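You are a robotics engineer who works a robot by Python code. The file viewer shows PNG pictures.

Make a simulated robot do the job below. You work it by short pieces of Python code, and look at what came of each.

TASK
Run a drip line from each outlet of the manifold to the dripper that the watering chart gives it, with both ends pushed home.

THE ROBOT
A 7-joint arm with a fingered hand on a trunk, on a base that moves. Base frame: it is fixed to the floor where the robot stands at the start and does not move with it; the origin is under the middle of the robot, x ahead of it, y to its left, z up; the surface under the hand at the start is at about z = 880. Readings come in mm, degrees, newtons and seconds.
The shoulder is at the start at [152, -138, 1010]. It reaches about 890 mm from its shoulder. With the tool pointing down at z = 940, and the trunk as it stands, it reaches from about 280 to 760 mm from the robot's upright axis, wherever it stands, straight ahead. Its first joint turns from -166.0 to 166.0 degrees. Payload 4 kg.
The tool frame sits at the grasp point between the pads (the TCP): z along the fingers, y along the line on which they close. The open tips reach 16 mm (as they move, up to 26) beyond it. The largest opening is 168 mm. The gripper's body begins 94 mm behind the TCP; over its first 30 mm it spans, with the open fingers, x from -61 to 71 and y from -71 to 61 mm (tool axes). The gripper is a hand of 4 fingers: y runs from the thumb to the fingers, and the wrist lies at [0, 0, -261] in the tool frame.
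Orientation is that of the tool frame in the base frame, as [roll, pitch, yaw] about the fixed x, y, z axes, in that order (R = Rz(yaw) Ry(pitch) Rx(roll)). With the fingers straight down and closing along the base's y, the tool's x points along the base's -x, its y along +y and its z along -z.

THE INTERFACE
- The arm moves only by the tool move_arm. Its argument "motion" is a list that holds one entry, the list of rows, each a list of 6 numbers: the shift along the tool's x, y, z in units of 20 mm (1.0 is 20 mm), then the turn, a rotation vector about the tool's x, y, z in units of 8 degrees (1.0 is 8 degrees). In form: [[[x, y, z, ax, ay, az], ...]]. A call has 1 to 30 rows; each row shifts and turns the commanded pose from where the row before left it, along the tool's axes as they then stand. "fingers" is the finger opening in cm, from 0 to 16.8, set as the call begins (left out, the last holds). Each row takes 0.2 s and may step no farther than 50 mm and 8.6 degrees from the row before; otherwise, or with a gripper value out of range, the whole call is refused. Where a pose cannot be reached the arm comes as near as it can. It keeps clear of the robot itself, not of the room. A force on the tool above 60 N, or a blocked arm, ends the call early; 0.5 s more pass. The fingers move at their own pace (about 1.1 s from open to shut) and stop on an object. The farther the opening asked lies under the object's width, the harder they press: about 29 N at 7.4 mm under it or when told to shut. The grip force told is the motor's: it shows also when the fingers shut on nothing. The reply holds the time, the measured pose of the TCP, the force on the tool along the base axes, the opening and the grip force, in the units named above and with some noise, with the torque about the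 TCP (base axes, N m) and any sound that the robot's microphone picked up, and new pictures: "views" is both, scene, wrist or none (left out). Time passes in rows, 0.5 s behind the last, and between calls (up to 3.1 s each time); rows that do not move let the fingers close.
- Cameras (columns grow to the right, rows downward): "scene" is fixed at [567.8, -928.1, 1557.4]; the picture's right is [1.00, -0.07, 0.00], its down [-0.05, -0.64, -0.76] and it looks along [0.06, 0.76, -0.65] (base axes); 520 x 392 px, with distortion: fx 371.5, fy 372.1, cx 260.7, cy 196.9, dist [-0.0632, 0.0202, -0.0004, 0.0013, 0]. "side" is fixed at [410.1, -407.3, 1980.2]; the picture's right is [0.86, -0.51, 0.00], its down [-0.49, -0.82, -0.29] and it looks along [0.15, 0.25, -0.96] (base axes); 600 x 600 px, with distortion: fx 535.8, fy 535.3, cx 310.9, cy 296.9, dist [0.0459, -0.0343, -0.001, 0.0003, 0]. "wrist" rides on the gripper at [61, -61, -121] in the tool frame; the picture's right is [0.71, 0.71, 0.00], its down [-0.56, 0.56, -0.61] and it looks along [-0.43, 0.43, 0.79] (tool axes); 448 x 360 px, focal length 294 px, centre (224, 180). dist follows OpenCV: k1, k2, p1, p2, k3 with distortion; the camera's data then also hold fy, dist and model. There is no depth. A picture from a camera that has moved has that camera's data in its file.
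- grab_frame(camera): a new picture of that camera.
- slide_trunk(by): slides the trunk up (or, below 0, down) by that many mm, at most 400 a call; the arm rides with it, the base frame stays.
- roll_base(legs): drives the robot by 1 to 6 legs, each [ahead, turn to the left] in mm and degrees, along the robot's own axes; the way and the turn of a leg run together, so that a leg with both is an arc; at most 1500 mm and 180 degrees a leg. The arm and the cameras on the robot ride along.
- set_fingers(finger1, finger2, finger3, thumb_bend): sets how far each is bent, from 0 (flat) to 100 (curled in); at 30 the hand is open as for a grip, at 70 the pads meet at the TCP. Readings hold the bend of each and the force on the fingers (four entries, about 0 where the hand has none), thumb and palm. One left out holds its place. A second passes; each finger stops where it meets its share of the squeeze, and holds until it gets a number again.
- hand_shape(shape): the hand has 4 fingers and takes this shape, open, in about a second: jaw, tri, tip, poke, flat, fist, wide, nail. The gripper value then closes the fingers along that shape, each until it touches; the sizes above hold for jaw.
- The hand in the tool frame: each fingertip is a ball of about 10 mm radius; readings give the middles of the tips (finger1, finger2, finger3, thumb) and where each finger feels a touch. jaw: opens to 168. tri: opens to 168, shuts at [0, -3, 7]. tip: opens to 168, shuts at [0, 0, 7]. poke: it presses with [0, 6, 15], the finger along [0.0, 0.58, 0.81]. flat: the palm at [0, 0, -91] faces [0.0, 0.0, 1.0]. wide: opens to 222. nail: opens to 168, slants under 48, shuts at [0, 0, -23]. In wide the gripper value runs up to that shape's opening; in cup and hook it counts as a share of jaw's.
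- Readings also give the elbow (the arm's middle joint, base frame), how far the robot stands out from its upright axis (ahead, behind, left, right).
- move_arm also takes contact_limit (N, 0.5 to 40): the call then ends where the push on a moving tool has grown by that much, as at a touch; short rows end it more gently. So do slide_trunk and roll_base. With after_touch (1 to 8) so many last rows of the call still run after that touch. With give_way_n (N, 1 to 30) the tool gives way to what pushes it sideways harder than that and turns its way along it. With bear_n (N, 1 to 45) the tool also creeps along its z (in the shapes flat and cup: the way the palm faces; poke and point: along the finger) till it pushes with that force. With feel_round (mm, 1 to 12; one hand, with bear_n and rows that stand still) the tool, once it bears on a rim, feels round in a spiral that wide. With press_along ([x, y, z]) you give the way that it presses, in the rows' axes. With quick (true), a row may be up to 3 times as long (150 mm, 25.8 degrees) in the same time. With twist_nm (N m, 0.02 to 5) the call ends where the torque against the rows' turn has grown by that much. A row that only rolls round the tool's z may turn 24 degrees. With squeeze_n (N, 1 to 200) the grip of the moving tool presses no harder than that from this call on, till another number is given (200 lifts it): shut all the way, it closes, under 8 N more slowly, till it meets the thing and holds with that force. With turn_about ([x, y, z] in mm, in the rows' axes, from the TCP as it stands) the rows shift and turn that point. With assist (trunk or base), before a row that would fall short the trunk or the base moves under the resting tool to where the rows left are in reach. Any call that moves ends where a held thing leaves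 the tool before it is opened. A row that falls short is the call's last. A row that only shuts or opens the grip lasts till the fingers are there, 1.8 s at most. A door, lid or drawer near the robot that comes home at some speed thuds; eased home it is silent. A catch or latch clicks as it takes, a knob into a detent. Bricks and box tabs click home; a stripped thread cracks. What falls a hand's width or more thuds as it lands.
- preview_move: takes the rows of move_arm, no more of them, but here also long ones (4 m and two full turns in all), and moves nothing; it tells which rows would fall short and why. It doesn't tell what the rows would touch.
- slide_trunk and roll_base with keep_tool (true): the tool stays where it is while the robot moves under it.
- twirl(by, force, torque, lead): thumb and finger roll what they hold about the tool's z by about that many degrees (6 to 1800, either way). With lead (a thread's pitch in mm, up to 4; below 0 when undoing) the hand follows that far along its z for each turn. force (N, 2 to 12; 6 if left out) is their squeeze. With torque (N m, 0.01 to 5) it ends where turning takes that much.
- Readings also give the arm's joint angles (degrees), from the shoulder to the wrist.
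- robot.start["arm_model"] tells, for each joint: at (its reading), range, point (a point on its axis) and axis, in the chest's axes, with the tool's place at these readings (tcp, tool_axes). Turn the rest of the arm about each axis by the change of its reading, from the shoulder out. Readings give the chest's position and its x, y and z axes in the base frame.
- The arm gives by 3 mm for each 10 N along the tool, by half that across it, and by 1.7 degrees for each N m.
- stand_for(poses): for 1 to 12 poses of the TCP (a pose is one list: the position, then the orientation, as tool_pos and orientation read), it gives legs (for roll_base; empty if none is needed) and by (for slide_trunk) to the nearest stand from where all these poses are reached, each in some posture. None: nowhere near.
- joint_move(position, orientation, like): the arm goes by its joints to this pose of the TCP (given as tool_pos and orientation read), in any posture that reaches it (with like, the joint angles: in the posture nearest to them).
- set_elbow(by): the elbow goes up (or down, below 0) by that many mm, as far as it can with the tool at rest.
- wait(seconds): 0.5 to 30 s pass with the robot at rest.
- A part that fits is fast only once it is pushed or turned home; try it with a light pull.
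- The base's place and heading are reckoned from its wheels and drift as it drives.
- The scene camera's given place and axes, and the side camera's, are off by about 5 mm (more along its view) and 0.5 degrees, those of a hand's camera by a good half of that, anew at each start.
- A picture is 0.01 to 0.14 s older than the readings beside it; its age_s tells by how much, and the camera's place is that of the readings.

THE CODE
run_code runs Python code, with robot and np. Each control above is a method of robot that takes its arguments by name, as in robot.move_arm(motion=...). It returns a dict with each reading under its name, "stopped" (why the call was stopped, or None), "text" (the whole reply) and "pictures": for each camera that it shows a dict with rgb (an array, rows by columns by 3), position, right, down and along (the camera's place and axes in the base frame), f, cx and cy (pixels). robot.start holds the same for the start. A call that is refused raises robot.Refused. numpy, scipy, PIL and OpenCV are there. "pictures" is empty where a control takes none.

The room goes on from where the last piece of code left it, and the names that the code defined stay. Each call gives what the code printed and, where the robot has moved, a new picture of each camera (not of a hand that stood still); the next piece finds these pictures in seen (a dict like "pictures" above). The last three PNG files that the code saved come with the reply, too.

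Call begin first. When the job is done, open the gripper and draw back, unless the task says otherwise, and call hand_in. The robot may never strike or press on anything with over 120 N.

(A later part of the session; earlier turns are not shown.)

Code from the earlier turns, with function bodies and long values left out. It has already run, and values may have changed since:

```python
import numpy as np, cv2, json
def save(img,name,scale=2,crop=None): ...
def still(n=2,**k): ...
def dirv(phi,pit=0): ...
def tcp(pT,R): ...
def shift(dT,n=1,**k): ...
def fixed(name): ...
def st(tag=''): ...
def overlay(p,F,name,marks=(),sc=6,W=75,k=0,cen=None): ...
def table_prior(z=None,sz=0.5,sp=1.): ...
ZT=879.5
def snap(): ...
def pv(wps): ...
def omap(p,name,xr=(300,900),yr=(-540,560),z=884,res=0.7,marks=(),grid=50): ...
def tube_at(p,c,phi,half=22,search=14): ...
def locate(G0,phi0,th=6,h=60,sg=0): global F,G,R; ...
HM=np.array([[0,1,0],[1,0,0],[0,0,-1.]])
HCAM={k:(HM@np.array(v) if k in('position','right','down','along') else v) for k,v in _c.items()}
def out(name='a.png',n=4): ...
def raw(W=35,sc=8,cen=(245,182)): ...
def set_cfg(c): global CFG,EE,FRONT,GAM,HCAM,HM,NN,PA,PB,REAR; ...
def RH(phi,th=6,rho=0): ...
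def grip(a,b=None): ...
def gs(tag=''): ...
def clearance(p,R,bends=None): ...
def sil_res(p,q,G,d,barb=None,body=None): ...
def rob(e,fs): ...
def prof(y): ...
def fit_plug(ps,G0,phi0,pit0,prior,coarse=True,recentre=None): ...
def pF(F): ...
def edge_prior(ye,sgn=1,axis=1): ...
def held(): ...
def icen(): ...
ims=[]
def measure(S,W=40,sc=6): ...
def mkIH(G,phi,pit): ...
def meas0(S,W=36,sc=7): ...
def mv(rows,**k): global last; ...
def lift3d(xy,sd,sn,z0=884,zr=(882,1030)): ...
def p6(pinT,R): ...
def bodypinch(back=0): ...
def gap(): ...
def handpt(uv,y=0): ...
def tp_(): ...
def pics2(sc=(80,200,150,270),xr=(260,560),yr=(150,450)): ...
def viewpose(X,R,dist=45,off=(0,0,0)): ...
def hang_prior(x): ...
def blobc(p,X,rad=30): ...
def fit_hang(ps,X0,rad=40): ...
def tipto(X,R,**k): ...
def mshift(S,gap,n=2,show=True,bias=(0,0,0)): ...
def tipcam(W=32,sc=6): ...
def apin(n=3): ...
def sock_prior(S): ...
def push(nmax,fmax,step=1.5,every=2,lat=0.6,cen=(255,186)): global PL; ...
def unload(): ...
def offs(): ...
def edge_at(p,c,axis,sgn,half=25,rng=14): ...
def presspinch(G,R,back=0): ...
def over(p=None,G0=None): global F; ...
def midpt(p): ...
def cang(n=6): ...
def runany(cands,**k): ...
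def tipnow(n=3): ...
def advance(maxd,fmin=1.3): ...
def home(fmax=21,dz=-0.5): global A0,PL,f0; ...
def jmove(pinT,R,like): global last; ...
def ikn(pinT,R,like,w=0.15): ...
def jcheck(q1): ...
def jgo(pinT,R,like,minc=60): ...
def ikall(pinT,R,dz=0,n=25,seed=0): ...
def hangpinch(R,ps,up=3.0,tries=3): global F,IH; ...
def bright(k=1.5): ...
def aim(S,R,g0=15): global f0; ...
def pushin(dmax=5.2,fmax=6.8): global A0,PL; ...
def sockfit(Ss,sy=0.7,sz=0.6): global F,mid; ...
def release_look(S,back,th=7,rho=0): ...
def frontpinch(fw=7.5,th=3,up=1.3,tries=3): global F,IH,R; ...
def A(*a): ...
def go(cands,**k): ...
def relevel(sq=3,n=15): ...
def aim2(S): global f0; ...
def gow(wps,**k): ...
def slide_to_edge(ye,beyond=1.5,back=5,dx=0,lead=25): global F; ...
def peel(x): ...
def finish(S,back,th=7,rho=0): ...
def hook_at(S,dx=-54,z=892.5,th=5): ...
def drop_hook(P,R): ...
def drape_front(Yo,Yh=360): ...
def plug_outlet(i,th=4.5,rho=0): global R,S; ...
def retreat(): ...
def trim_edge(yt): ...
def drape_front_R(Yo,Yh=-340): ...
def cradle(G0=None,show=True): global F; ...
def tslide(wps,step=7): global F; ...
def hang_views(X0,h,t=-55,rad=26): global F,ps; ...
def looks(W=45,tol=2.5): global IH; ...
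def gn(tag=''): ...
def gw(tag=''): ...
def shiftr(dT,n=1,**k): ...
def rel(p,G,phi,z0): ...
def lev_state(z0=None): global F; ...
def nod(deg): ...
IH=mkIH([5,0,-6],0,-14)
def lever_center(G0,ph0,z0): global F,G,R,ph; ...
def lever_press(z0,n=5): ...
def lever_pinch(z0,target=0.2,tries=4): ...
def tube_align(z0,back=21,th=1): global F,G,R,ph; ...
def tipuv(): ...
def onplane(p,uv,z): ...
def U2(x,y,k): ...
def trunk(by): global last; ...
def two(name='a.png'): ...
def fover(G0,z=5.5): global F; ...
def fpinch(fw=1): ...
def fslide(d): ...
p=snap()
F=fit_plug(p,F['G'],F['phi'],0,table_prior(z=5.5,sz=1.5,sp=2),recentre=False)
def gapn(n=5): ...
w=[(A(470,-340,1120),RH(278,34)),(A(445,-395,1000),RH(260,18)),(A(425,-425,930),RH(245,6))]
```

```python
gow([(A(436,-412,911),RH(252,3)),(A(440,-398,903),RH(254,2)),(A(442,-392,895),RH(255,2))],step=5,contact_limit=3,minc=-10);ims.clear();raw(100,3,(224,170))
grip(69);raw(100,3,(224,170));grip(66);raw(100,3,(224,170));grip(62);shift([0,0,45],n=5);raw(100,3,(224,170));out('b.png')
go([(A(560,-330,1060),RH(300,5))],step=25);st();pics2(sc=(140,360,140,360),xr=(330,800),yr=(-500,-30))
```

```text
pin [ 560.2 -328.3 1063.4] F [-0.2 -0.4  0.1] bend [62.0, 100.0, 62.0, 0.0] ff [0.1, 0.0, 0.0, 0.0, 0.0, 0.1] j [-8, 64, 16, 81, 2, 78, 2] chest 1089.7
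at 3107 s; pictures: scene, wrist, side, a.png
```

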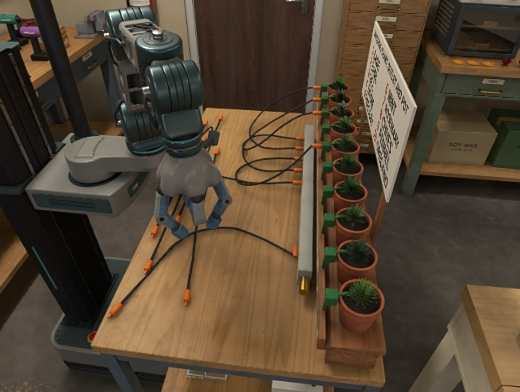

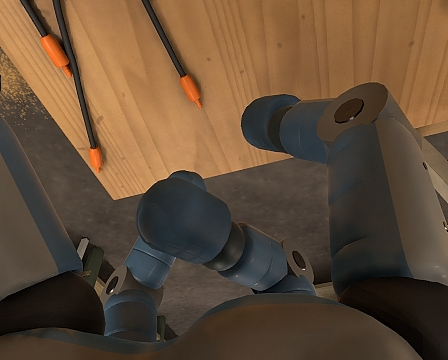

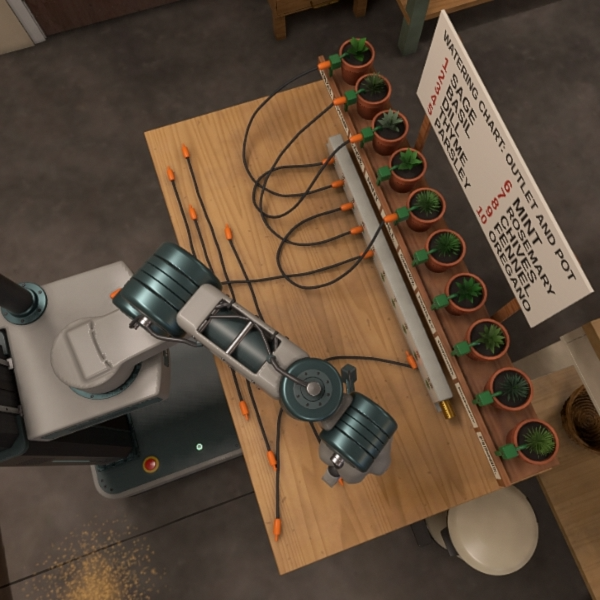

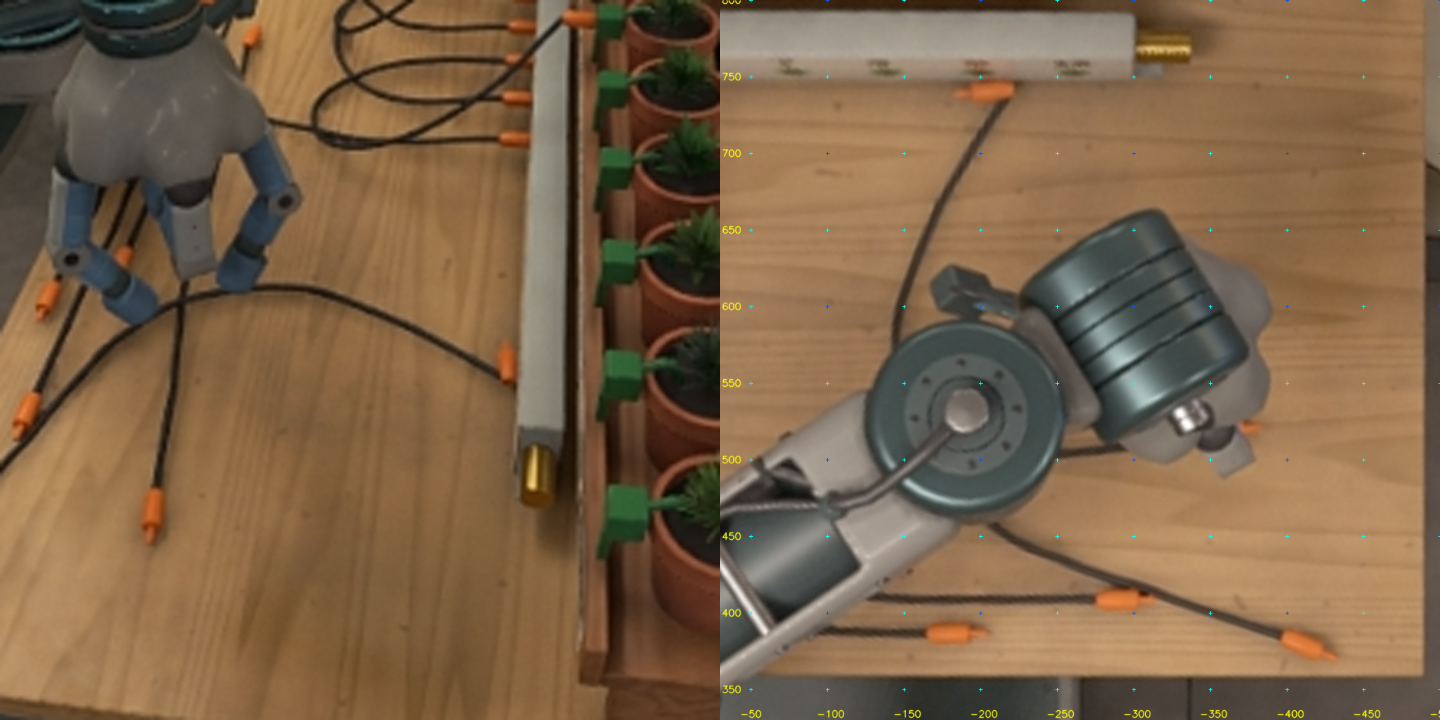

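```python
print(pv([(A(660,-210,980),RH(-25,5)),(A(700,-200,935),RH(-28,5))]))
go([(A(660,-210,980),RH(-25,5)),(A(705,-203,935),RH(-28,5))],step=20,contact_limit=3);st()
p=snap();save(p['rgb'],'a.png',2);F=fit_plug(p,A(741,-207,886.5),93,0,table_prior(sz=1.5,sp=2));pF(F)
omap(p,'b.png',xr=(660,770),yr=(-270,-150),z=885,res=0.15,grid=10)
```

```text
('every row is in reach', (34.0, 'f1', 'manifold'))
 pin [ 706.3 -203.7  932.8] F [0.2 0.7 0.1] bend [62.0, 100.0, 62.0, 0.0] ff [0.0, 0.0, 0.1, 0.0, 0.0, 0.1] j [-20, 55, 32, 84, -1, 59, -5] chest 1090.0  
Traceback (most recent call last):
  File "code295", line 3, in <module>
    p=snap();save(p['rgb'],'a.png',2);F=fit_plug(p,A(741,-207,886.5),93,0,table_prior(sz=1.5,sp=2));pF(F)
                                                                                                    ~~^^^
  File "code75", line 22, in pF
    def pF(F): print('G',F['G'],'phi %.1f pit %.1f rms %.2f n %d'%(F['phi'],F['pit'],F['rms'],F['n']))
                         ~^^^^^
TypeError: 'NoneType' object is not subscriptable
at 3118 s; pictures: scene, wrist, side, a.png
```

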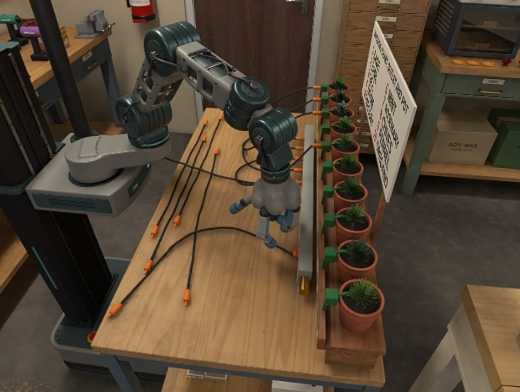

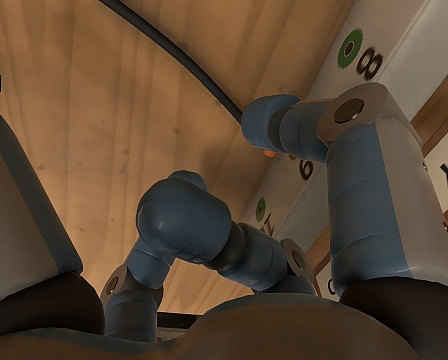

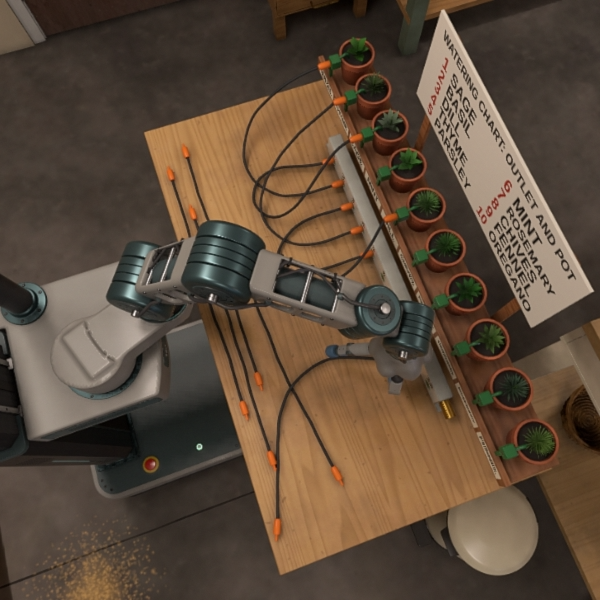

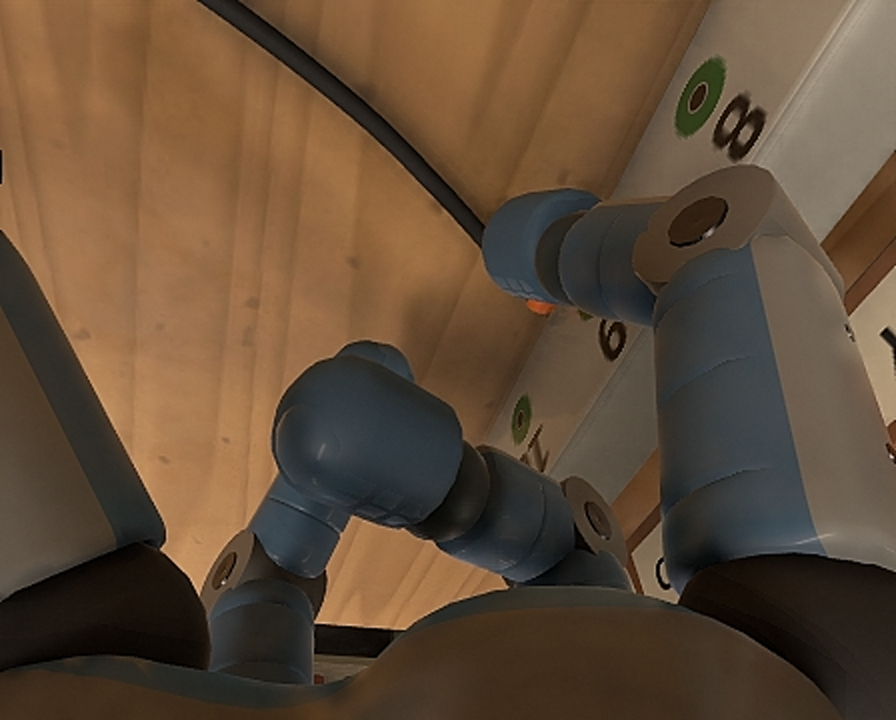

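```python
t=tube_at(p,A(690,-190),-30,half=16);print(t)
c,ph=t[0],t[1];s=((A(741,-221,0)-c)*[1,1,0])@dirv(ph);P_=c+dirv(ph)*(s-26);print(s,P_)
R=RH(ph,2);grip(64);go([(A(P_[0],P_[1],905),R)],step=8,contact_limit=2,minc=-10);p=snap();t=tube_at(p,P_-dirv(ph)*16,ph,half=12);print(t)
m=midpt(p);e=(t[0]-m)@dirv(t[1]+90);print(m,e);shift(dirv(t[1]+90)*e+[0,0,ZT+16-m[2]],n=3)
grip(67);shift([0,0,-8],n=10,contact_limit=1.2);gw('down');still(1,squeeze_n=200);grip(69);grip(72);grip(100);gw('shut');ims.clear();raw(70,4,(245,175))
shift([0,0,2]);gow([(A(660,-160,893),RH(ph+8,2))],step=6,minc=-20);raw(70,4,(245,175));shiftr([0,0,30],n=6);robot.wait(seconds=1);raw(70,4,(245,175));gw('up');out(n=3)
```

```text
(array([ 693.7, -183.5,  882.5]), np.float64(-30.583916810119046), 0.11704931758442157, 17)
59.75369118028851 [ 722.8 -200.7  882.5]
(array([ 708.3, -193.7,  882.5]), np.float64(-33.04680855740307), 0.10781082204257321, 13)
[ 722.3 -201.2  905.1] -1.3195183043503578
down F [-1.   0.1  1.3] b [67.0, 67.0] ff [0.0, 0.1] tip z [899.3 898.5] gap 32.0 touch [[39.0, 3.5, 32.1]]
shut F [-0.8  0.4  1.1] b [71.0, 71.0] ff [0.0, 0.1] tip z [899.1 899.8] gap 14.0 touch [[40.6, 2.6, 32.1]]
up F [-0.2 -0.4 -0.4] b [71.0, 71.0] ff [0.0, 0.0] tip z [926.9 927.6] gap 14.0 touch []
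at 3136 s; pictures: scene, wrist, side, a.png
```

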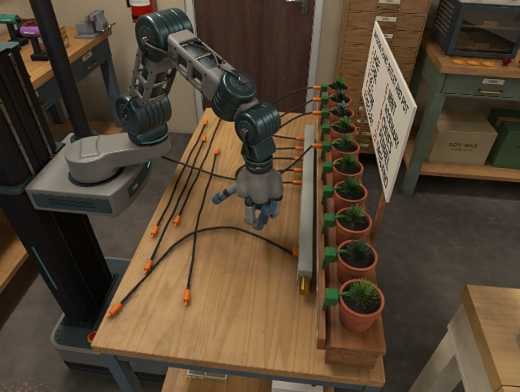

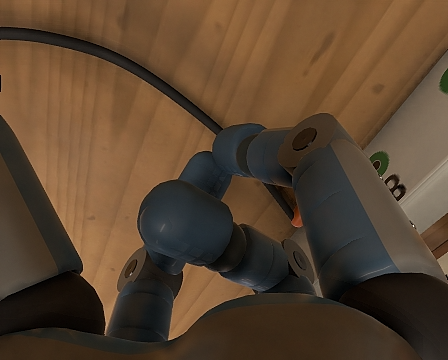

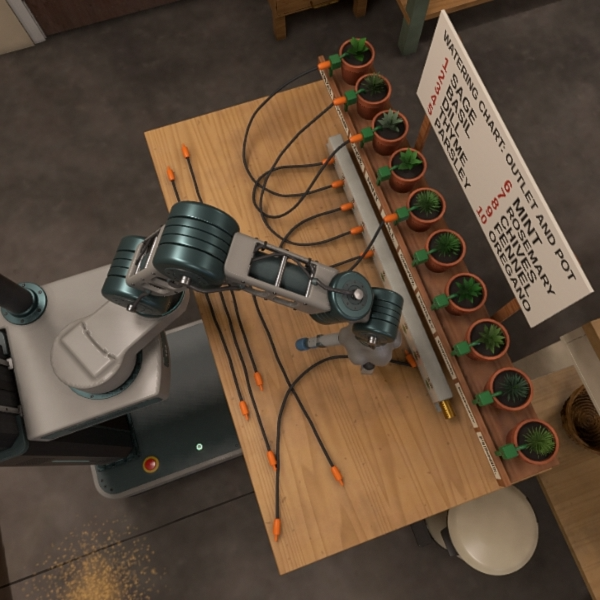

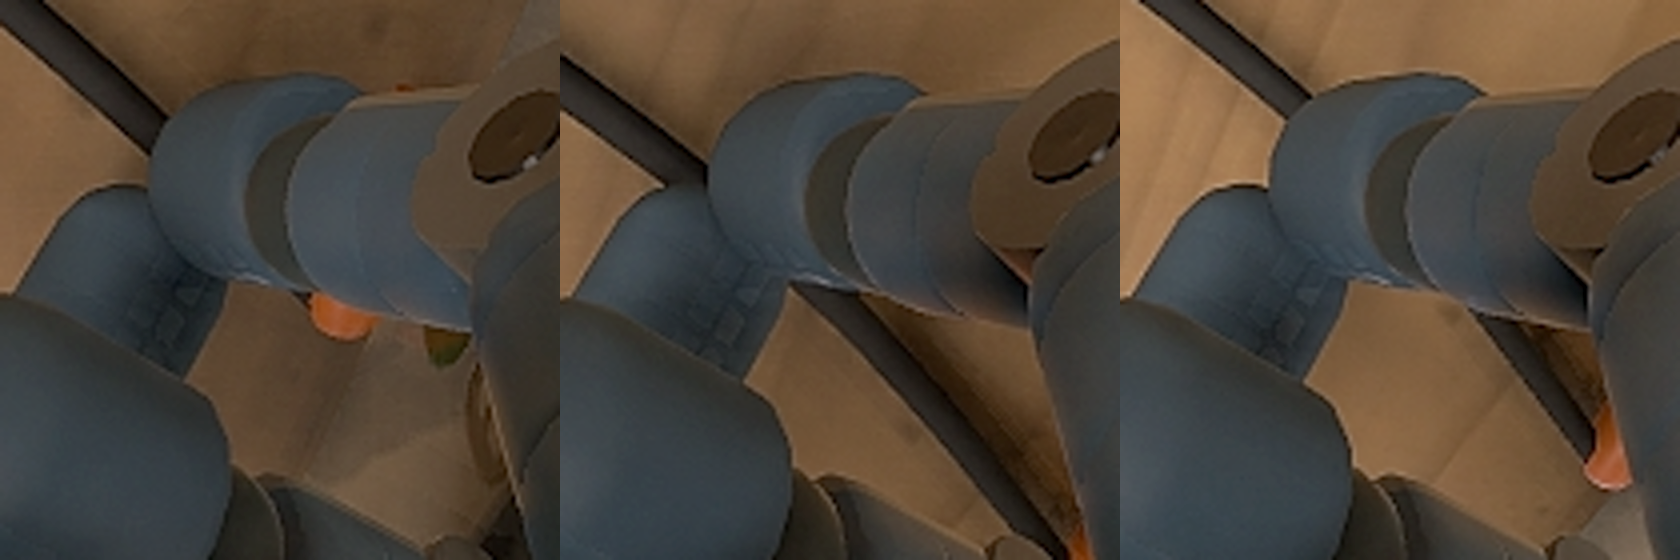

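```python
def tubegrab(P0,ph0,th=2,look=16):
    "pinch the tube lying near P0"
    global R
    grip(62);R=RH(ph0,th);go([(A(P0[0],P0[1],925),R)],step=12,contact_limit=3)
    p=snap();t=tube_at(p,A(P0[0],P0[1],0)-dirv(ph0)*look,ph0,half=14);print(t)
    c,ph=t[0],t[1];P_=c+dirv(ph)*(((A(P0[0],P0[1],0)-c)*[1,1,0])@dirv(ph));R=RH(ph,th);grip(64)
    cl=clearance(tcp(A(P_[0],P_[1],891),R),R,[67,100,67,0]);print('clear',cl)
    if cl[0]<3: raise RuntimeError('no room')
    go([(A(P_[0],P_[1],905),R)],step=8,contact_limit=2);p=snap();t=tube_at(p,P_-dirv(ph)*look,ph,half=12)
    m=midpt(p);e=(t[0]-m)@dirv(t[1]+90);shift(dirv(t[1]+90)*e+[0,0,ZT+16-m[2]],n=3)
    grip(67);shift([0,0,-8],n=10,contact_limit=1.2);gw('down');still(1,squeeze_n=200);grip(69);grip(72);grip(100);gw('shut');return ph
ims.clear();ph=tubegrab((697,-186),-31);raw(90,3,(245,175))
shift([0,0,2]);shiftr(-dirv(ph)*35,n=8);raw(90,3,(245,175));out(n=2)
```

```text
(array([ 684.1, -176.5,  882.5]), np.float64(-28.013444012375906), 0.31392842236533014, 15)
clear (12.7, 'f2', 'manifold')
down F [-0.8 -0.3 -0.7] b [67.0, 67.0] ff [0.2, 0.2] tip z [891.6 891.6] gap 30.0 touch []
shut F [0.  0.  0.1] b [71.0, 71.0] ff [0.0, 0.1] tip z [894.3 893.9] gap 14.6 touch []
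at 3152 s; pictures: scene, wrist, side, a.png
```

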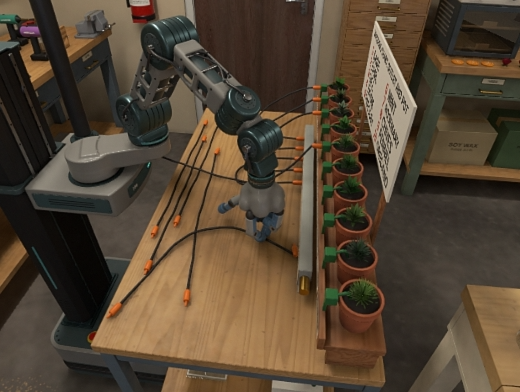

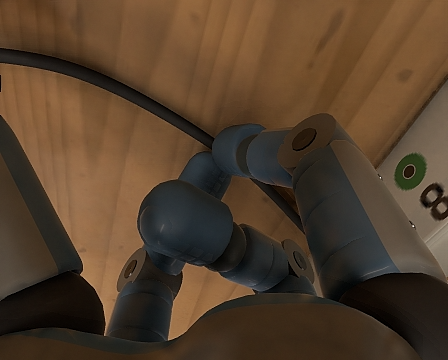

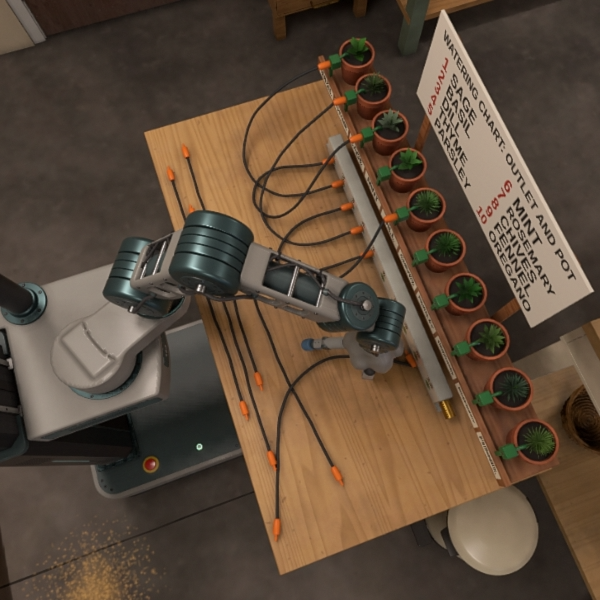

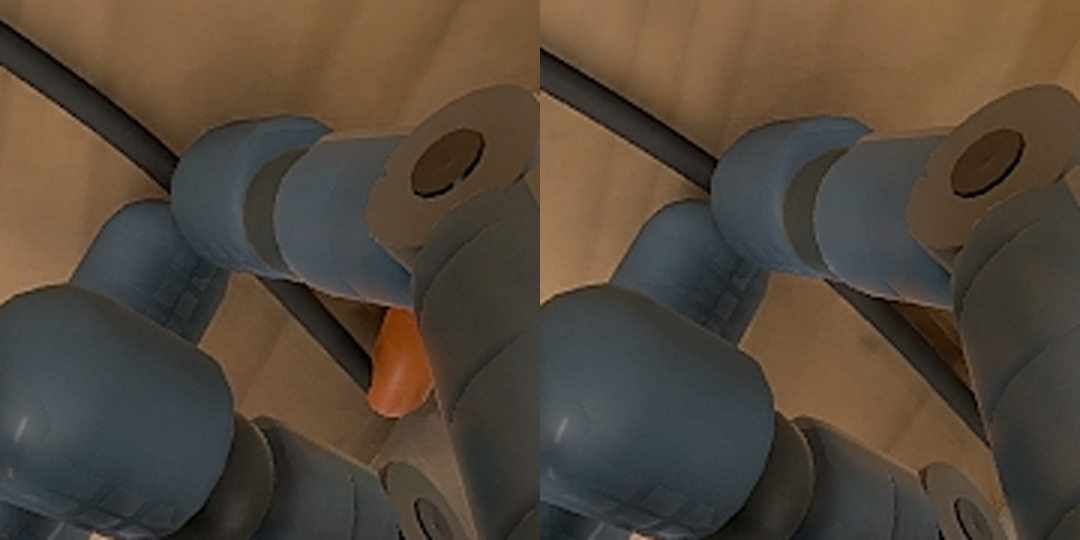

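```python
def presstube():
    grip(67);still(3,bear_n=2.5);gw('down');still(1,squeeze_n=200)
    grip(69);still(2,bear_n=2.5);gw();grip(70);still(2,bear_n=2.5);gw();grip(72);grip(100);gw('shut')
grip(65);shift([0,0,4]);p=snap();t=tube_at(p,A(697,-186,0)-dirv(ph)*40,ph+5,half=12);print(t)
go([(A(696,-184,897),R)],step=6,contact_limit=2);p=snap();t=tube_at(p,A(696,-184,0)-dirv(ph)*17,ph,half=10);print(t)
m=midpt(p);e=(t[0]-m)@dirv(t[1]+90);shift(dirv(t[1]+90)*e+[0,0,ZT+12-m[2]],n=3)
ims.clear();presstube();raw(90,3,(245,175));shift([0,0,4],n=2);shiftr(-dirv(ph)*35,n=8);gw();raw(90,3,(245,175));out(n=2)
```

```text
(array([ 662.1, -166.3,  882.5]), np.float64(-26.4134751993155), 0.44009631134985744, 13)
(array([ 681.6, -174.9,  882.5]), np.float64(-27.43092196022914), 0.10923343710237036, 11)
down F [ 0.3 -0.2  0.9] b [67.0, 67.0] ff [2.1, 0.0] tip z [891.4 891.7] gap 32.6 touch [[-5.8, 15.5, -18.5]]
 F [ 0.2 -0.1  3.1] b [69.0, 70.0] ff [3.7, 0.0] tip z [891.4 891.4] gap 21.7 touch [[-6.0, 11.8, -18.3]]
 F [ 0.1 -0.7  3.3] b [70.0, 70.0] ff [2.5, 0.2] tip z [891.2 891.6] gap 19.5 touch [[-6.5, 10.4, -17.3], [-5.5, -8.6, -16.9]]
shut F [-0.1 -0.4  0.5] b [72.0, 71.0] ff [0.0, 0.1] tip z [893.3 892.3] gap 13.8 touch []
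 F [0.6 0.2 0.3] b [72.0, 71.0] ff [0.0, 0.0] tip z [896.2 896.4] gap 13.8 touch []
at 3169 s; pictures: scene, wrist, side, a.png
```

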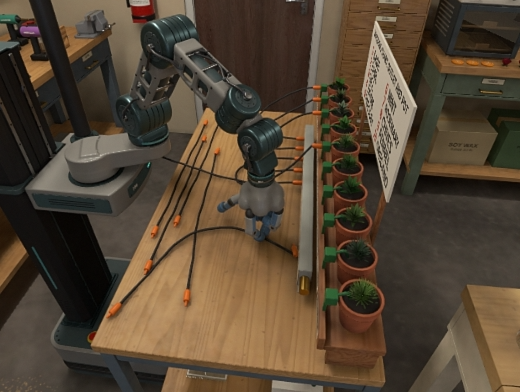

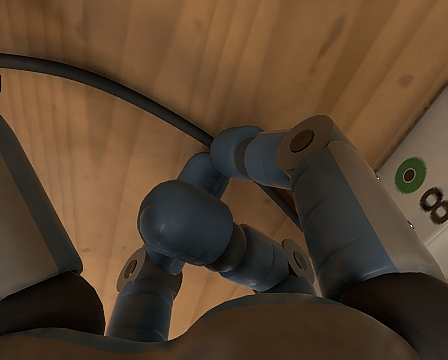

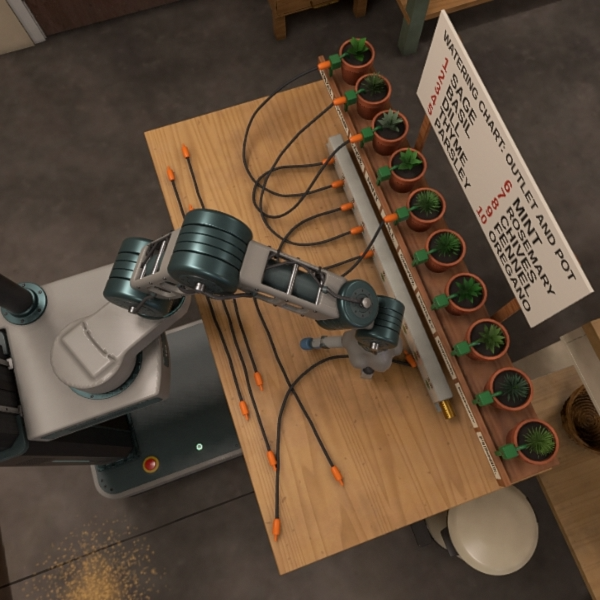

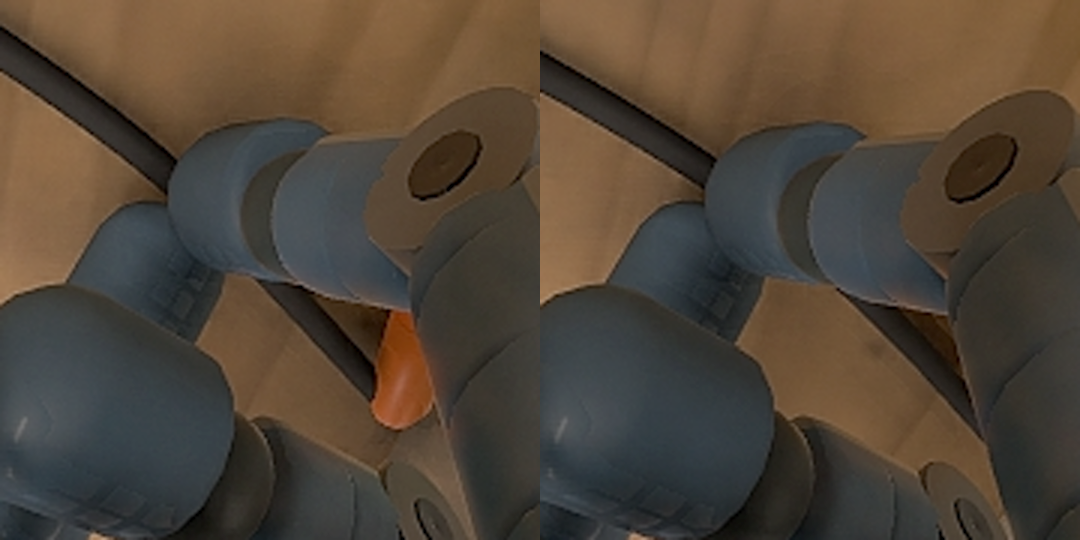

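```python
grip(64);shift([0,0,25],n=4);p=snap()
b_=[70,100,70,0]
Rr_=RH(-30.6,2);print('model at the touch',clearance(tcp(A(722.3,-202.5,897.3),Rr_),Rr_,b_))
res_=[]
for h in range(-60,11,10):
    for t in (-8,-6,-4,0):
        for ro in (-15,-8,0,8,15):
            Rr_=RH(h,t,ro);c=min(clearance(tcp(A(722,-202,890),Rr_),Rr_,b) for b in ([67,100,67,0],b_));res_.append((c,h,t,ro))
res_.sort(reverse=True);print([r for r in res_ if r[3]==0][:8]);print(res_[:5])
go([(A(700,-215,935),RH(-28,0))],step=10);grip(56);p=snap();F=fit_plug(p,A(741,-207,886.5),93,0,table_prior(sz=1.5,sp=2),recentre=False);pF(F)
omap(p,'b.png',xr=(660,770),yr=(-270,-150),z=885,res=0.15,grid=10)
```

```text
model at the touch (-1.8, 'f2', 'manifold')
[((-10.4, 'f2', 'manifold'), -30, 0, 0), ((-10.5, 'f2', 'manifold'), 10, 0, 0), ((-10.5, 'f2', 'manifold'), 0, 0, 0), ((-10.5, 'f2', 'manifold'), -10, 0, 0), ((-10.5, 'f2', 'manifold'), -20, 0, 0), ((-10.5, 'f1', 'manifold'), -40, 0, 0), ((-11.5, 'f2', 'manifold'), -40, -4, 0), ((-12.8, 'f2', 'manifold'), -40, -6, 0)]
[((-0.7, 'f2', 'manifold'), -40, 0, 15), ((-3.5, 'f1', 'manifold'), -50, 0, 15), ((-3.7, 'f2', 'manifold'), -40, -4, 15), ((-4.9, 'f1', 'manifold'), -40, 0, 8), ((-4.9, 'f1', 'manifold'), -50, -4, 15)]
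Traceback (most recent call last):
  File "code299", line 10, in <module>
    go([(A(700,-215,935),RH(-28,0))],step=10);grip(56);p=snap();F=fit_plug(p,A(741,-207,886.5),93,0,table_prior(sz=1.5,sp=2),recentre=False);pF(F)
                                                                                                                                             ~~^^^
  File "code75", line 22, in pF
    def pF(F): print('G',F['G'],'phi %.1f pit %.1f rms %.2f n %d'%(F['phi'],F['pit'],F['rms'],F['n']))
                         ~^^^^^
TypeError: 'NoneType' object is not subscriptable
at 3175 s; pictures: scene, wrist, side
```

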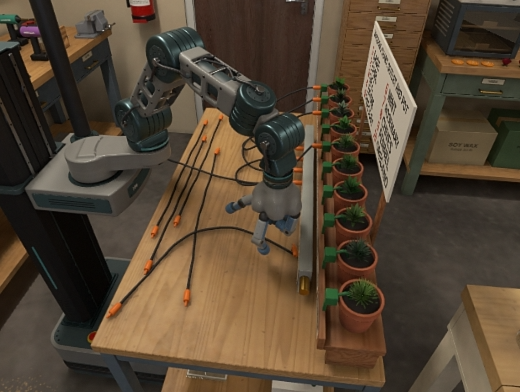

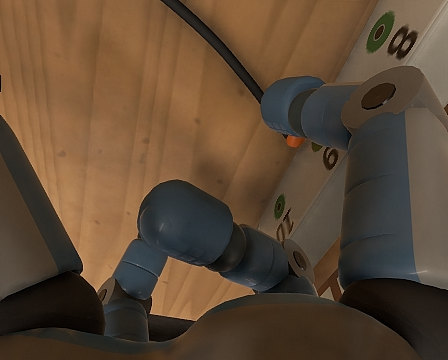

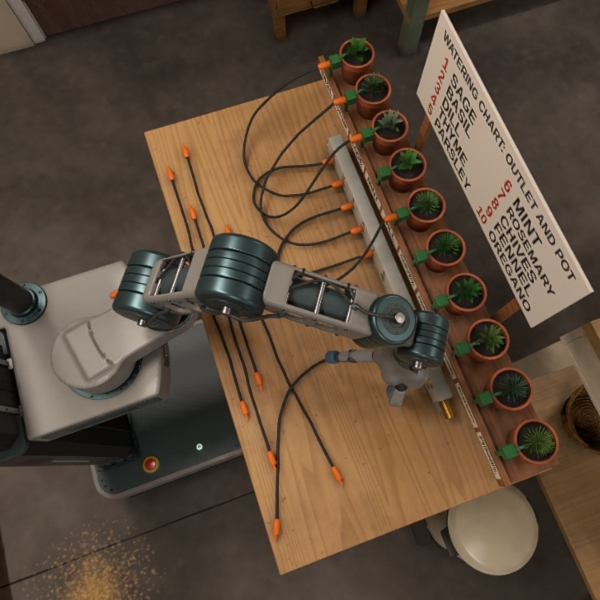

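```python
grip(58);go([(A(620,-260,1000),RH(-50,3)),(A(420,-390,980),RH(-105,3))],step=25)
ims.clear();locate((381,-410),-112,th=1,h=55);tube_align(ZT,back=20,th=1)
def tubeshut():
    grip(67);shift([0,0,-7],n=10,contact_limit=1.8);gw('down');still(1,squeeze_n=200);grip(69);grip(72);grip(100);gw('shut')
tubeshut();raw(70,4,(245,175));shiftr([0,0,35],n=7);robot.wait(seconds=1);raw(70,4,(245,175));gw('up');out()
```

```text
G [ 385.6 -411.2  883.9] phi -113.2 pit -1.3 rms 0.25 n 122
G [ 386.7 -410.9  886.2] phi -113.7 pit -1.2 rms 0.20 n 118
G [ 386.1 -410.3  887.2] phi -113.6 pit 1.3 rms 0.27 n 110
G [ 386.3 -410.5  886.7] phi -113.5 pit 0.9 rms 0.28 n 96
[[ -21.5   19.9   22.7]
 [ -45.7   -2.2   83.1]
 [ -21.1  -24.3   23.6]
 [-147.7   -1.3   42.9]]
down F [ 0.1 -0.1  0. ] b [67.0, 67.0] ff [0.2, 0.1] tip z [891.5 892.5] gap 32.1 touch []
shut F [-0.2  0.2  0.6] b [73.0, 70.0] ff [0.1, 0.0] tip z [896.1 892.6] gap 13.5 touch []
up F [-0.2 -0.2 -1.1] b [73.0, 70.0] ff [0.0, 0.0] tip z [931.4 927.9] gap 13.5 touch []
at 3199 s; pictures: scene, wrist, side
```

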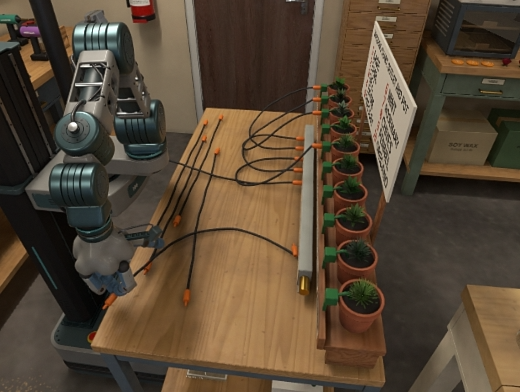

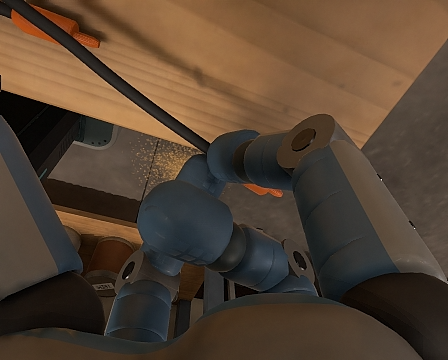

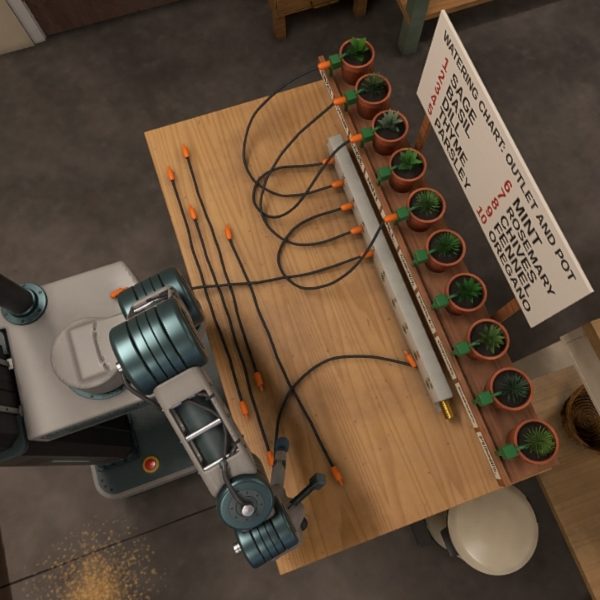

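```python
out('b.png',3);ims.clear()
p=snap();q=dict(HCAM);q['rgb']=p['rgb'];mid=HM@(p['tips'][PA]+p['tips'][PB])/2;print('mid',mid)
def pri_tube(x):
    r=x[:3]-dirv(x[3],x[4])*14
    return [(r[0]-7)/2,(r[1]-mid[1])/1.0,(r[2]-(mid[2]-5))/2]
for pit in (0,-20):
  for yaw in (0,20):
    Fh=fit_plug(q,A(7,mid[1],mid[2]-5)+dirv(yaw,pit)*14,yaw,pit,pri_tube,recentre=False);pF(Fh)
ims.append(overlay(q,Fh,None,sc=7,W=45));sd=fixed('side');sn=fixed('scene')
ims.append(cv2.resize(sn['rgb'][270:330,85:145],(630,630),interpolation=cv2.INTER_CUBIC));out()
```

```text
mid [ 0.1 -3.7 -4. ]
G [ 20.6  -0.2 -13.3] phi 7.6 pit -2.4 rms 0.20 n 45
G [ 20.6  -0.2 -13.3] phi 7.6 pit -2.4 rms 0.20 n 45
G [ 20.6  -0.2 -13.3] phi 7.6 pit -2.4 rms 0.20 n 45
G [20.2  6.1 -2.9] phi 43.4 pit 19.4 rms 0.50 n 45
at 3200 s; pictures: scene, wrist, side, b.png, a.png
```

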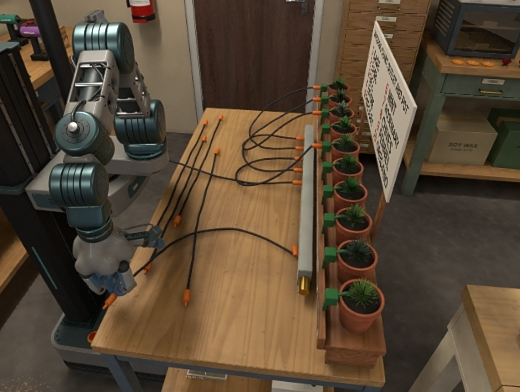

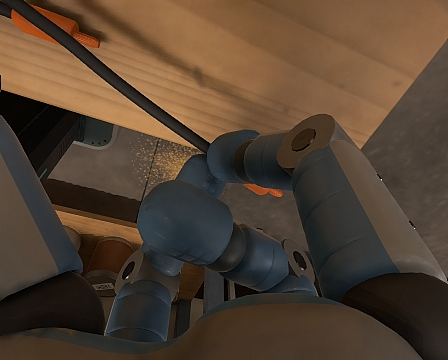

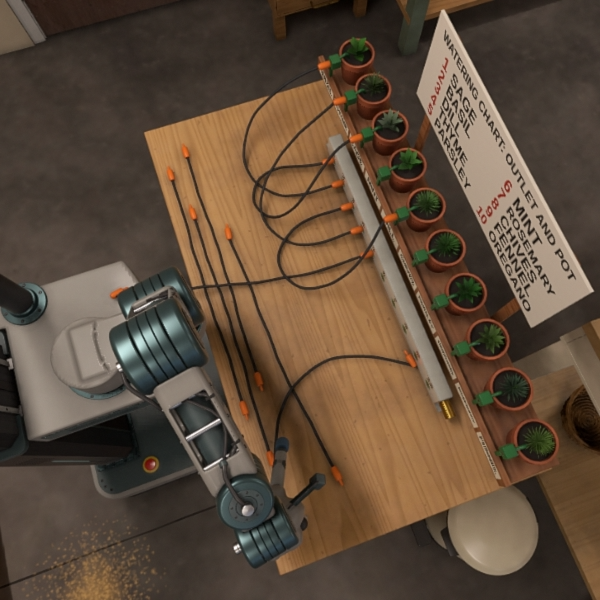

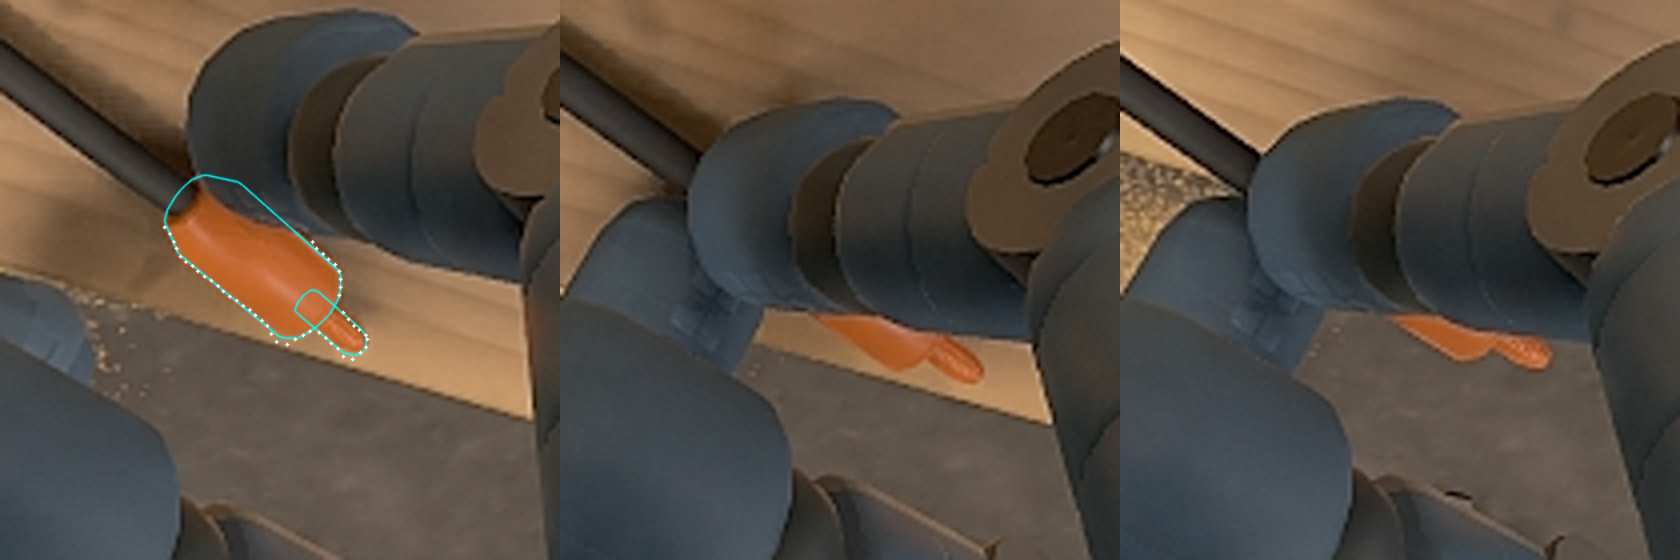

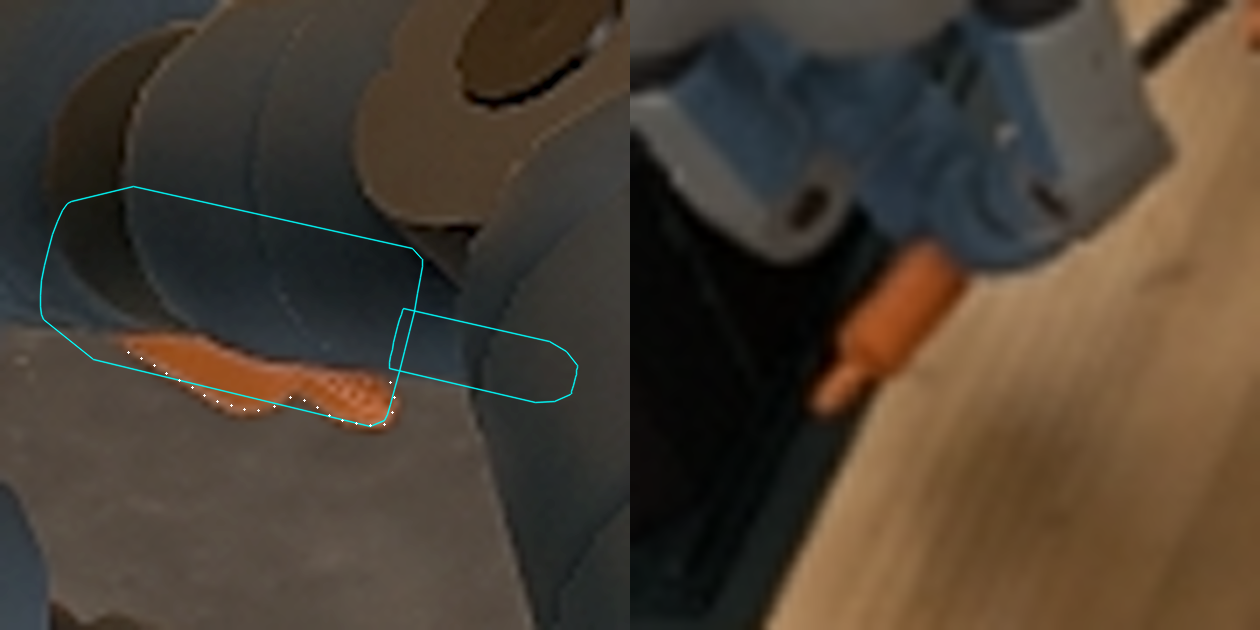

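```python
def tfit(show=True,W=45,sc=6):
    "fit a plug held by its tube"
    global IH
    p=snap();q=dict(HCAM);q['rgb']=p['rgb'];mid=HM@(p['tips'][PA]+p['tips'][PB])/2
    r0=TR0
    def pri_tube(x):
        r=x[:3]-dirv(x[3],x[4])*14
        return [(r[0]-r0[0])/1.5,(r[1]-r0[1])/1.0,(r[2]-r0[2])/0.7]
    Fh=fit_plug(q,IH['G'],IH['phi'],IH['pit'],pri_tube,recentre=False)
    if Fh is None: print('no fit');raw(W,sc,(255,180));return p,None
    print('    hand: tip',Fh['tip'],'yaw %.1f pit %.1f rms %.2f n %d'%(Fh['phi'],Fh['pit'],Fh['rms'],Fh['n']),'gap',gap()[0])
    if Fh['rms']<0.4: IH=Fh
    if show: ims.append(overlay(q,Fh,None,sc=sc,W=W,cen=(258,182)))
    return p,Fh
TR0=A(6.5,-2,-12);IH=mkIH([20.6,-0.2,-13.3],7.6,-2.4);ims.clear()
tfit();robot.wait(seconds=8);tfit()
gow([(A(430,-400,1000),RH(-100,14))],step=10);tfit();out(n=3)
```

```text
hand: tip [ 47.2   3.2 -14.2] yaw 6.5 pit -2.8 rms 0.16 n 45 gap 13.5
    hand: tip [ 47.1   3.3 -13.4] yaw 6.5 pit -1.7 rms 0.18 n 45 gap 14.5
    hand: tip [ 47.3   2.4 -11.7] yaw 5.5 pit 0.6 rms 0.15 n 55 gap 14.5
at 3211 s; pictures: scene, wrist, side, a.png
```

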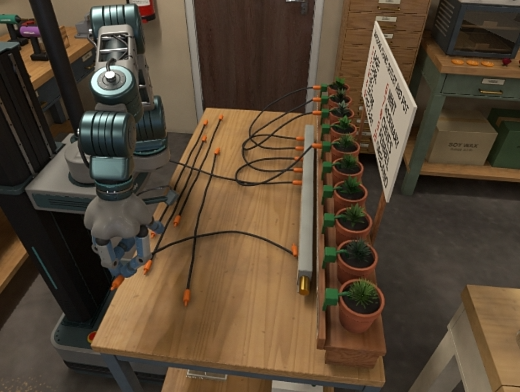

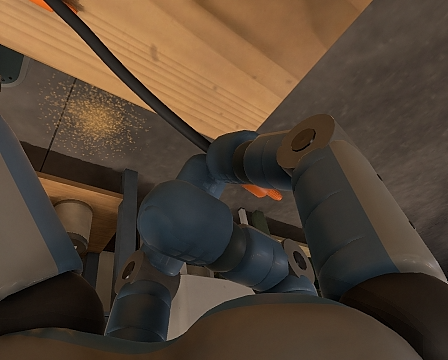

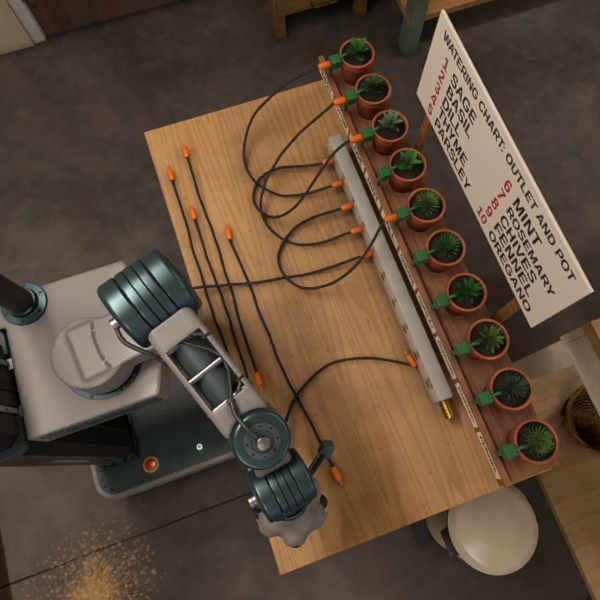

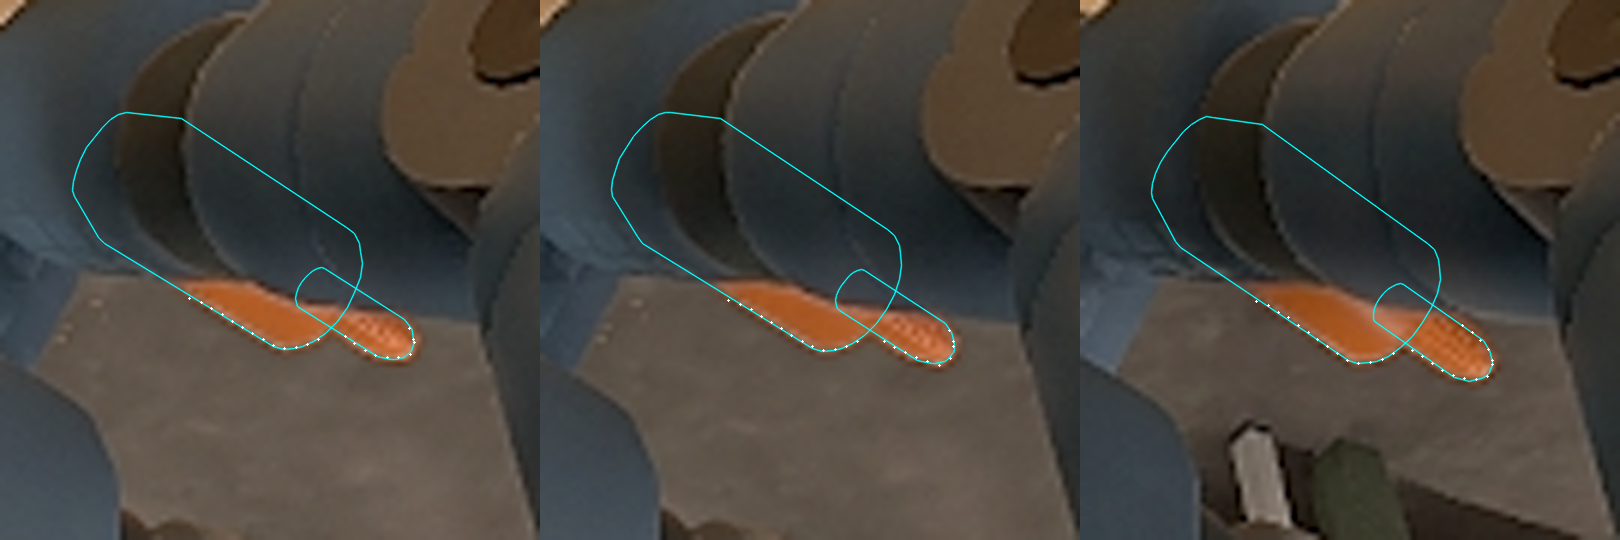

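```python
w=[(A(460,-410,1150),RH(-85,32)),(A(470,-420,1300),RH(-65,50)),(A(470,-410,1400),RH(-40,62)),(A(450,-380,1465),RH(-15,66))]
print(pv(w));ims.clear();gow(w[:2],step=15);tfit();gow(w[2:],step=15);robot.wait(seconds=2);tfit();st();out('b.png',2);pics2(sc=(140,360,100,320),xr=(330,800),yr=(-500,-30))
```

```text
("would fall short: row 8 (row 8: the arm can't take that pose from this posture; short by 38.0 mm and 13.0 degrees; no clear posture reaches the last pose from here; it does with the tool turned by [-7", (107.2, 'th', 'table'))
    hand: tip [47.3 -0.5 -7.6] yaw 2.3 pit 6.1 rms 0.21 n 46 gap 14.5
   no: would fall short: row 3, 4, 5 (row 3: the arm can't take that pose from this posture; short by 9.0 mm and 3.0 
Traceback (most recent call last):
  File "code192", line 3, in go
    r=runany(cands,**k)
  File "code149", line 6, in runany
    raise err
  File "code149", line 4, in runany
    try: return run(wp,**k)
                ~~~^^^^^^^^
  File "code33", line 46, in run
    if 'every row' not in pr['text']: raise RuntimeError(pr['text'][:400])
                                      ^^^^^^^^^^^^^^^^^^^^^^^^^^^^^^^^^^^^
RuntimeError: would fall short: row 3, 4, 5 (row 3: the arm can't take that pose from this posture; short by 9.0 mm and 3.0 degrees; no clear posture reaches the last pose from here; it does with the tool turned by [-7.0, -13.0, 0.0] degrees about the base axes; with assist the robot looks for a place from which the rows are in reach)
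fingertips at the last pose, as now bent (base frame): [[364.0, -453.0, 1468.
at 3220 s; pictures: scene, wrist, side
```

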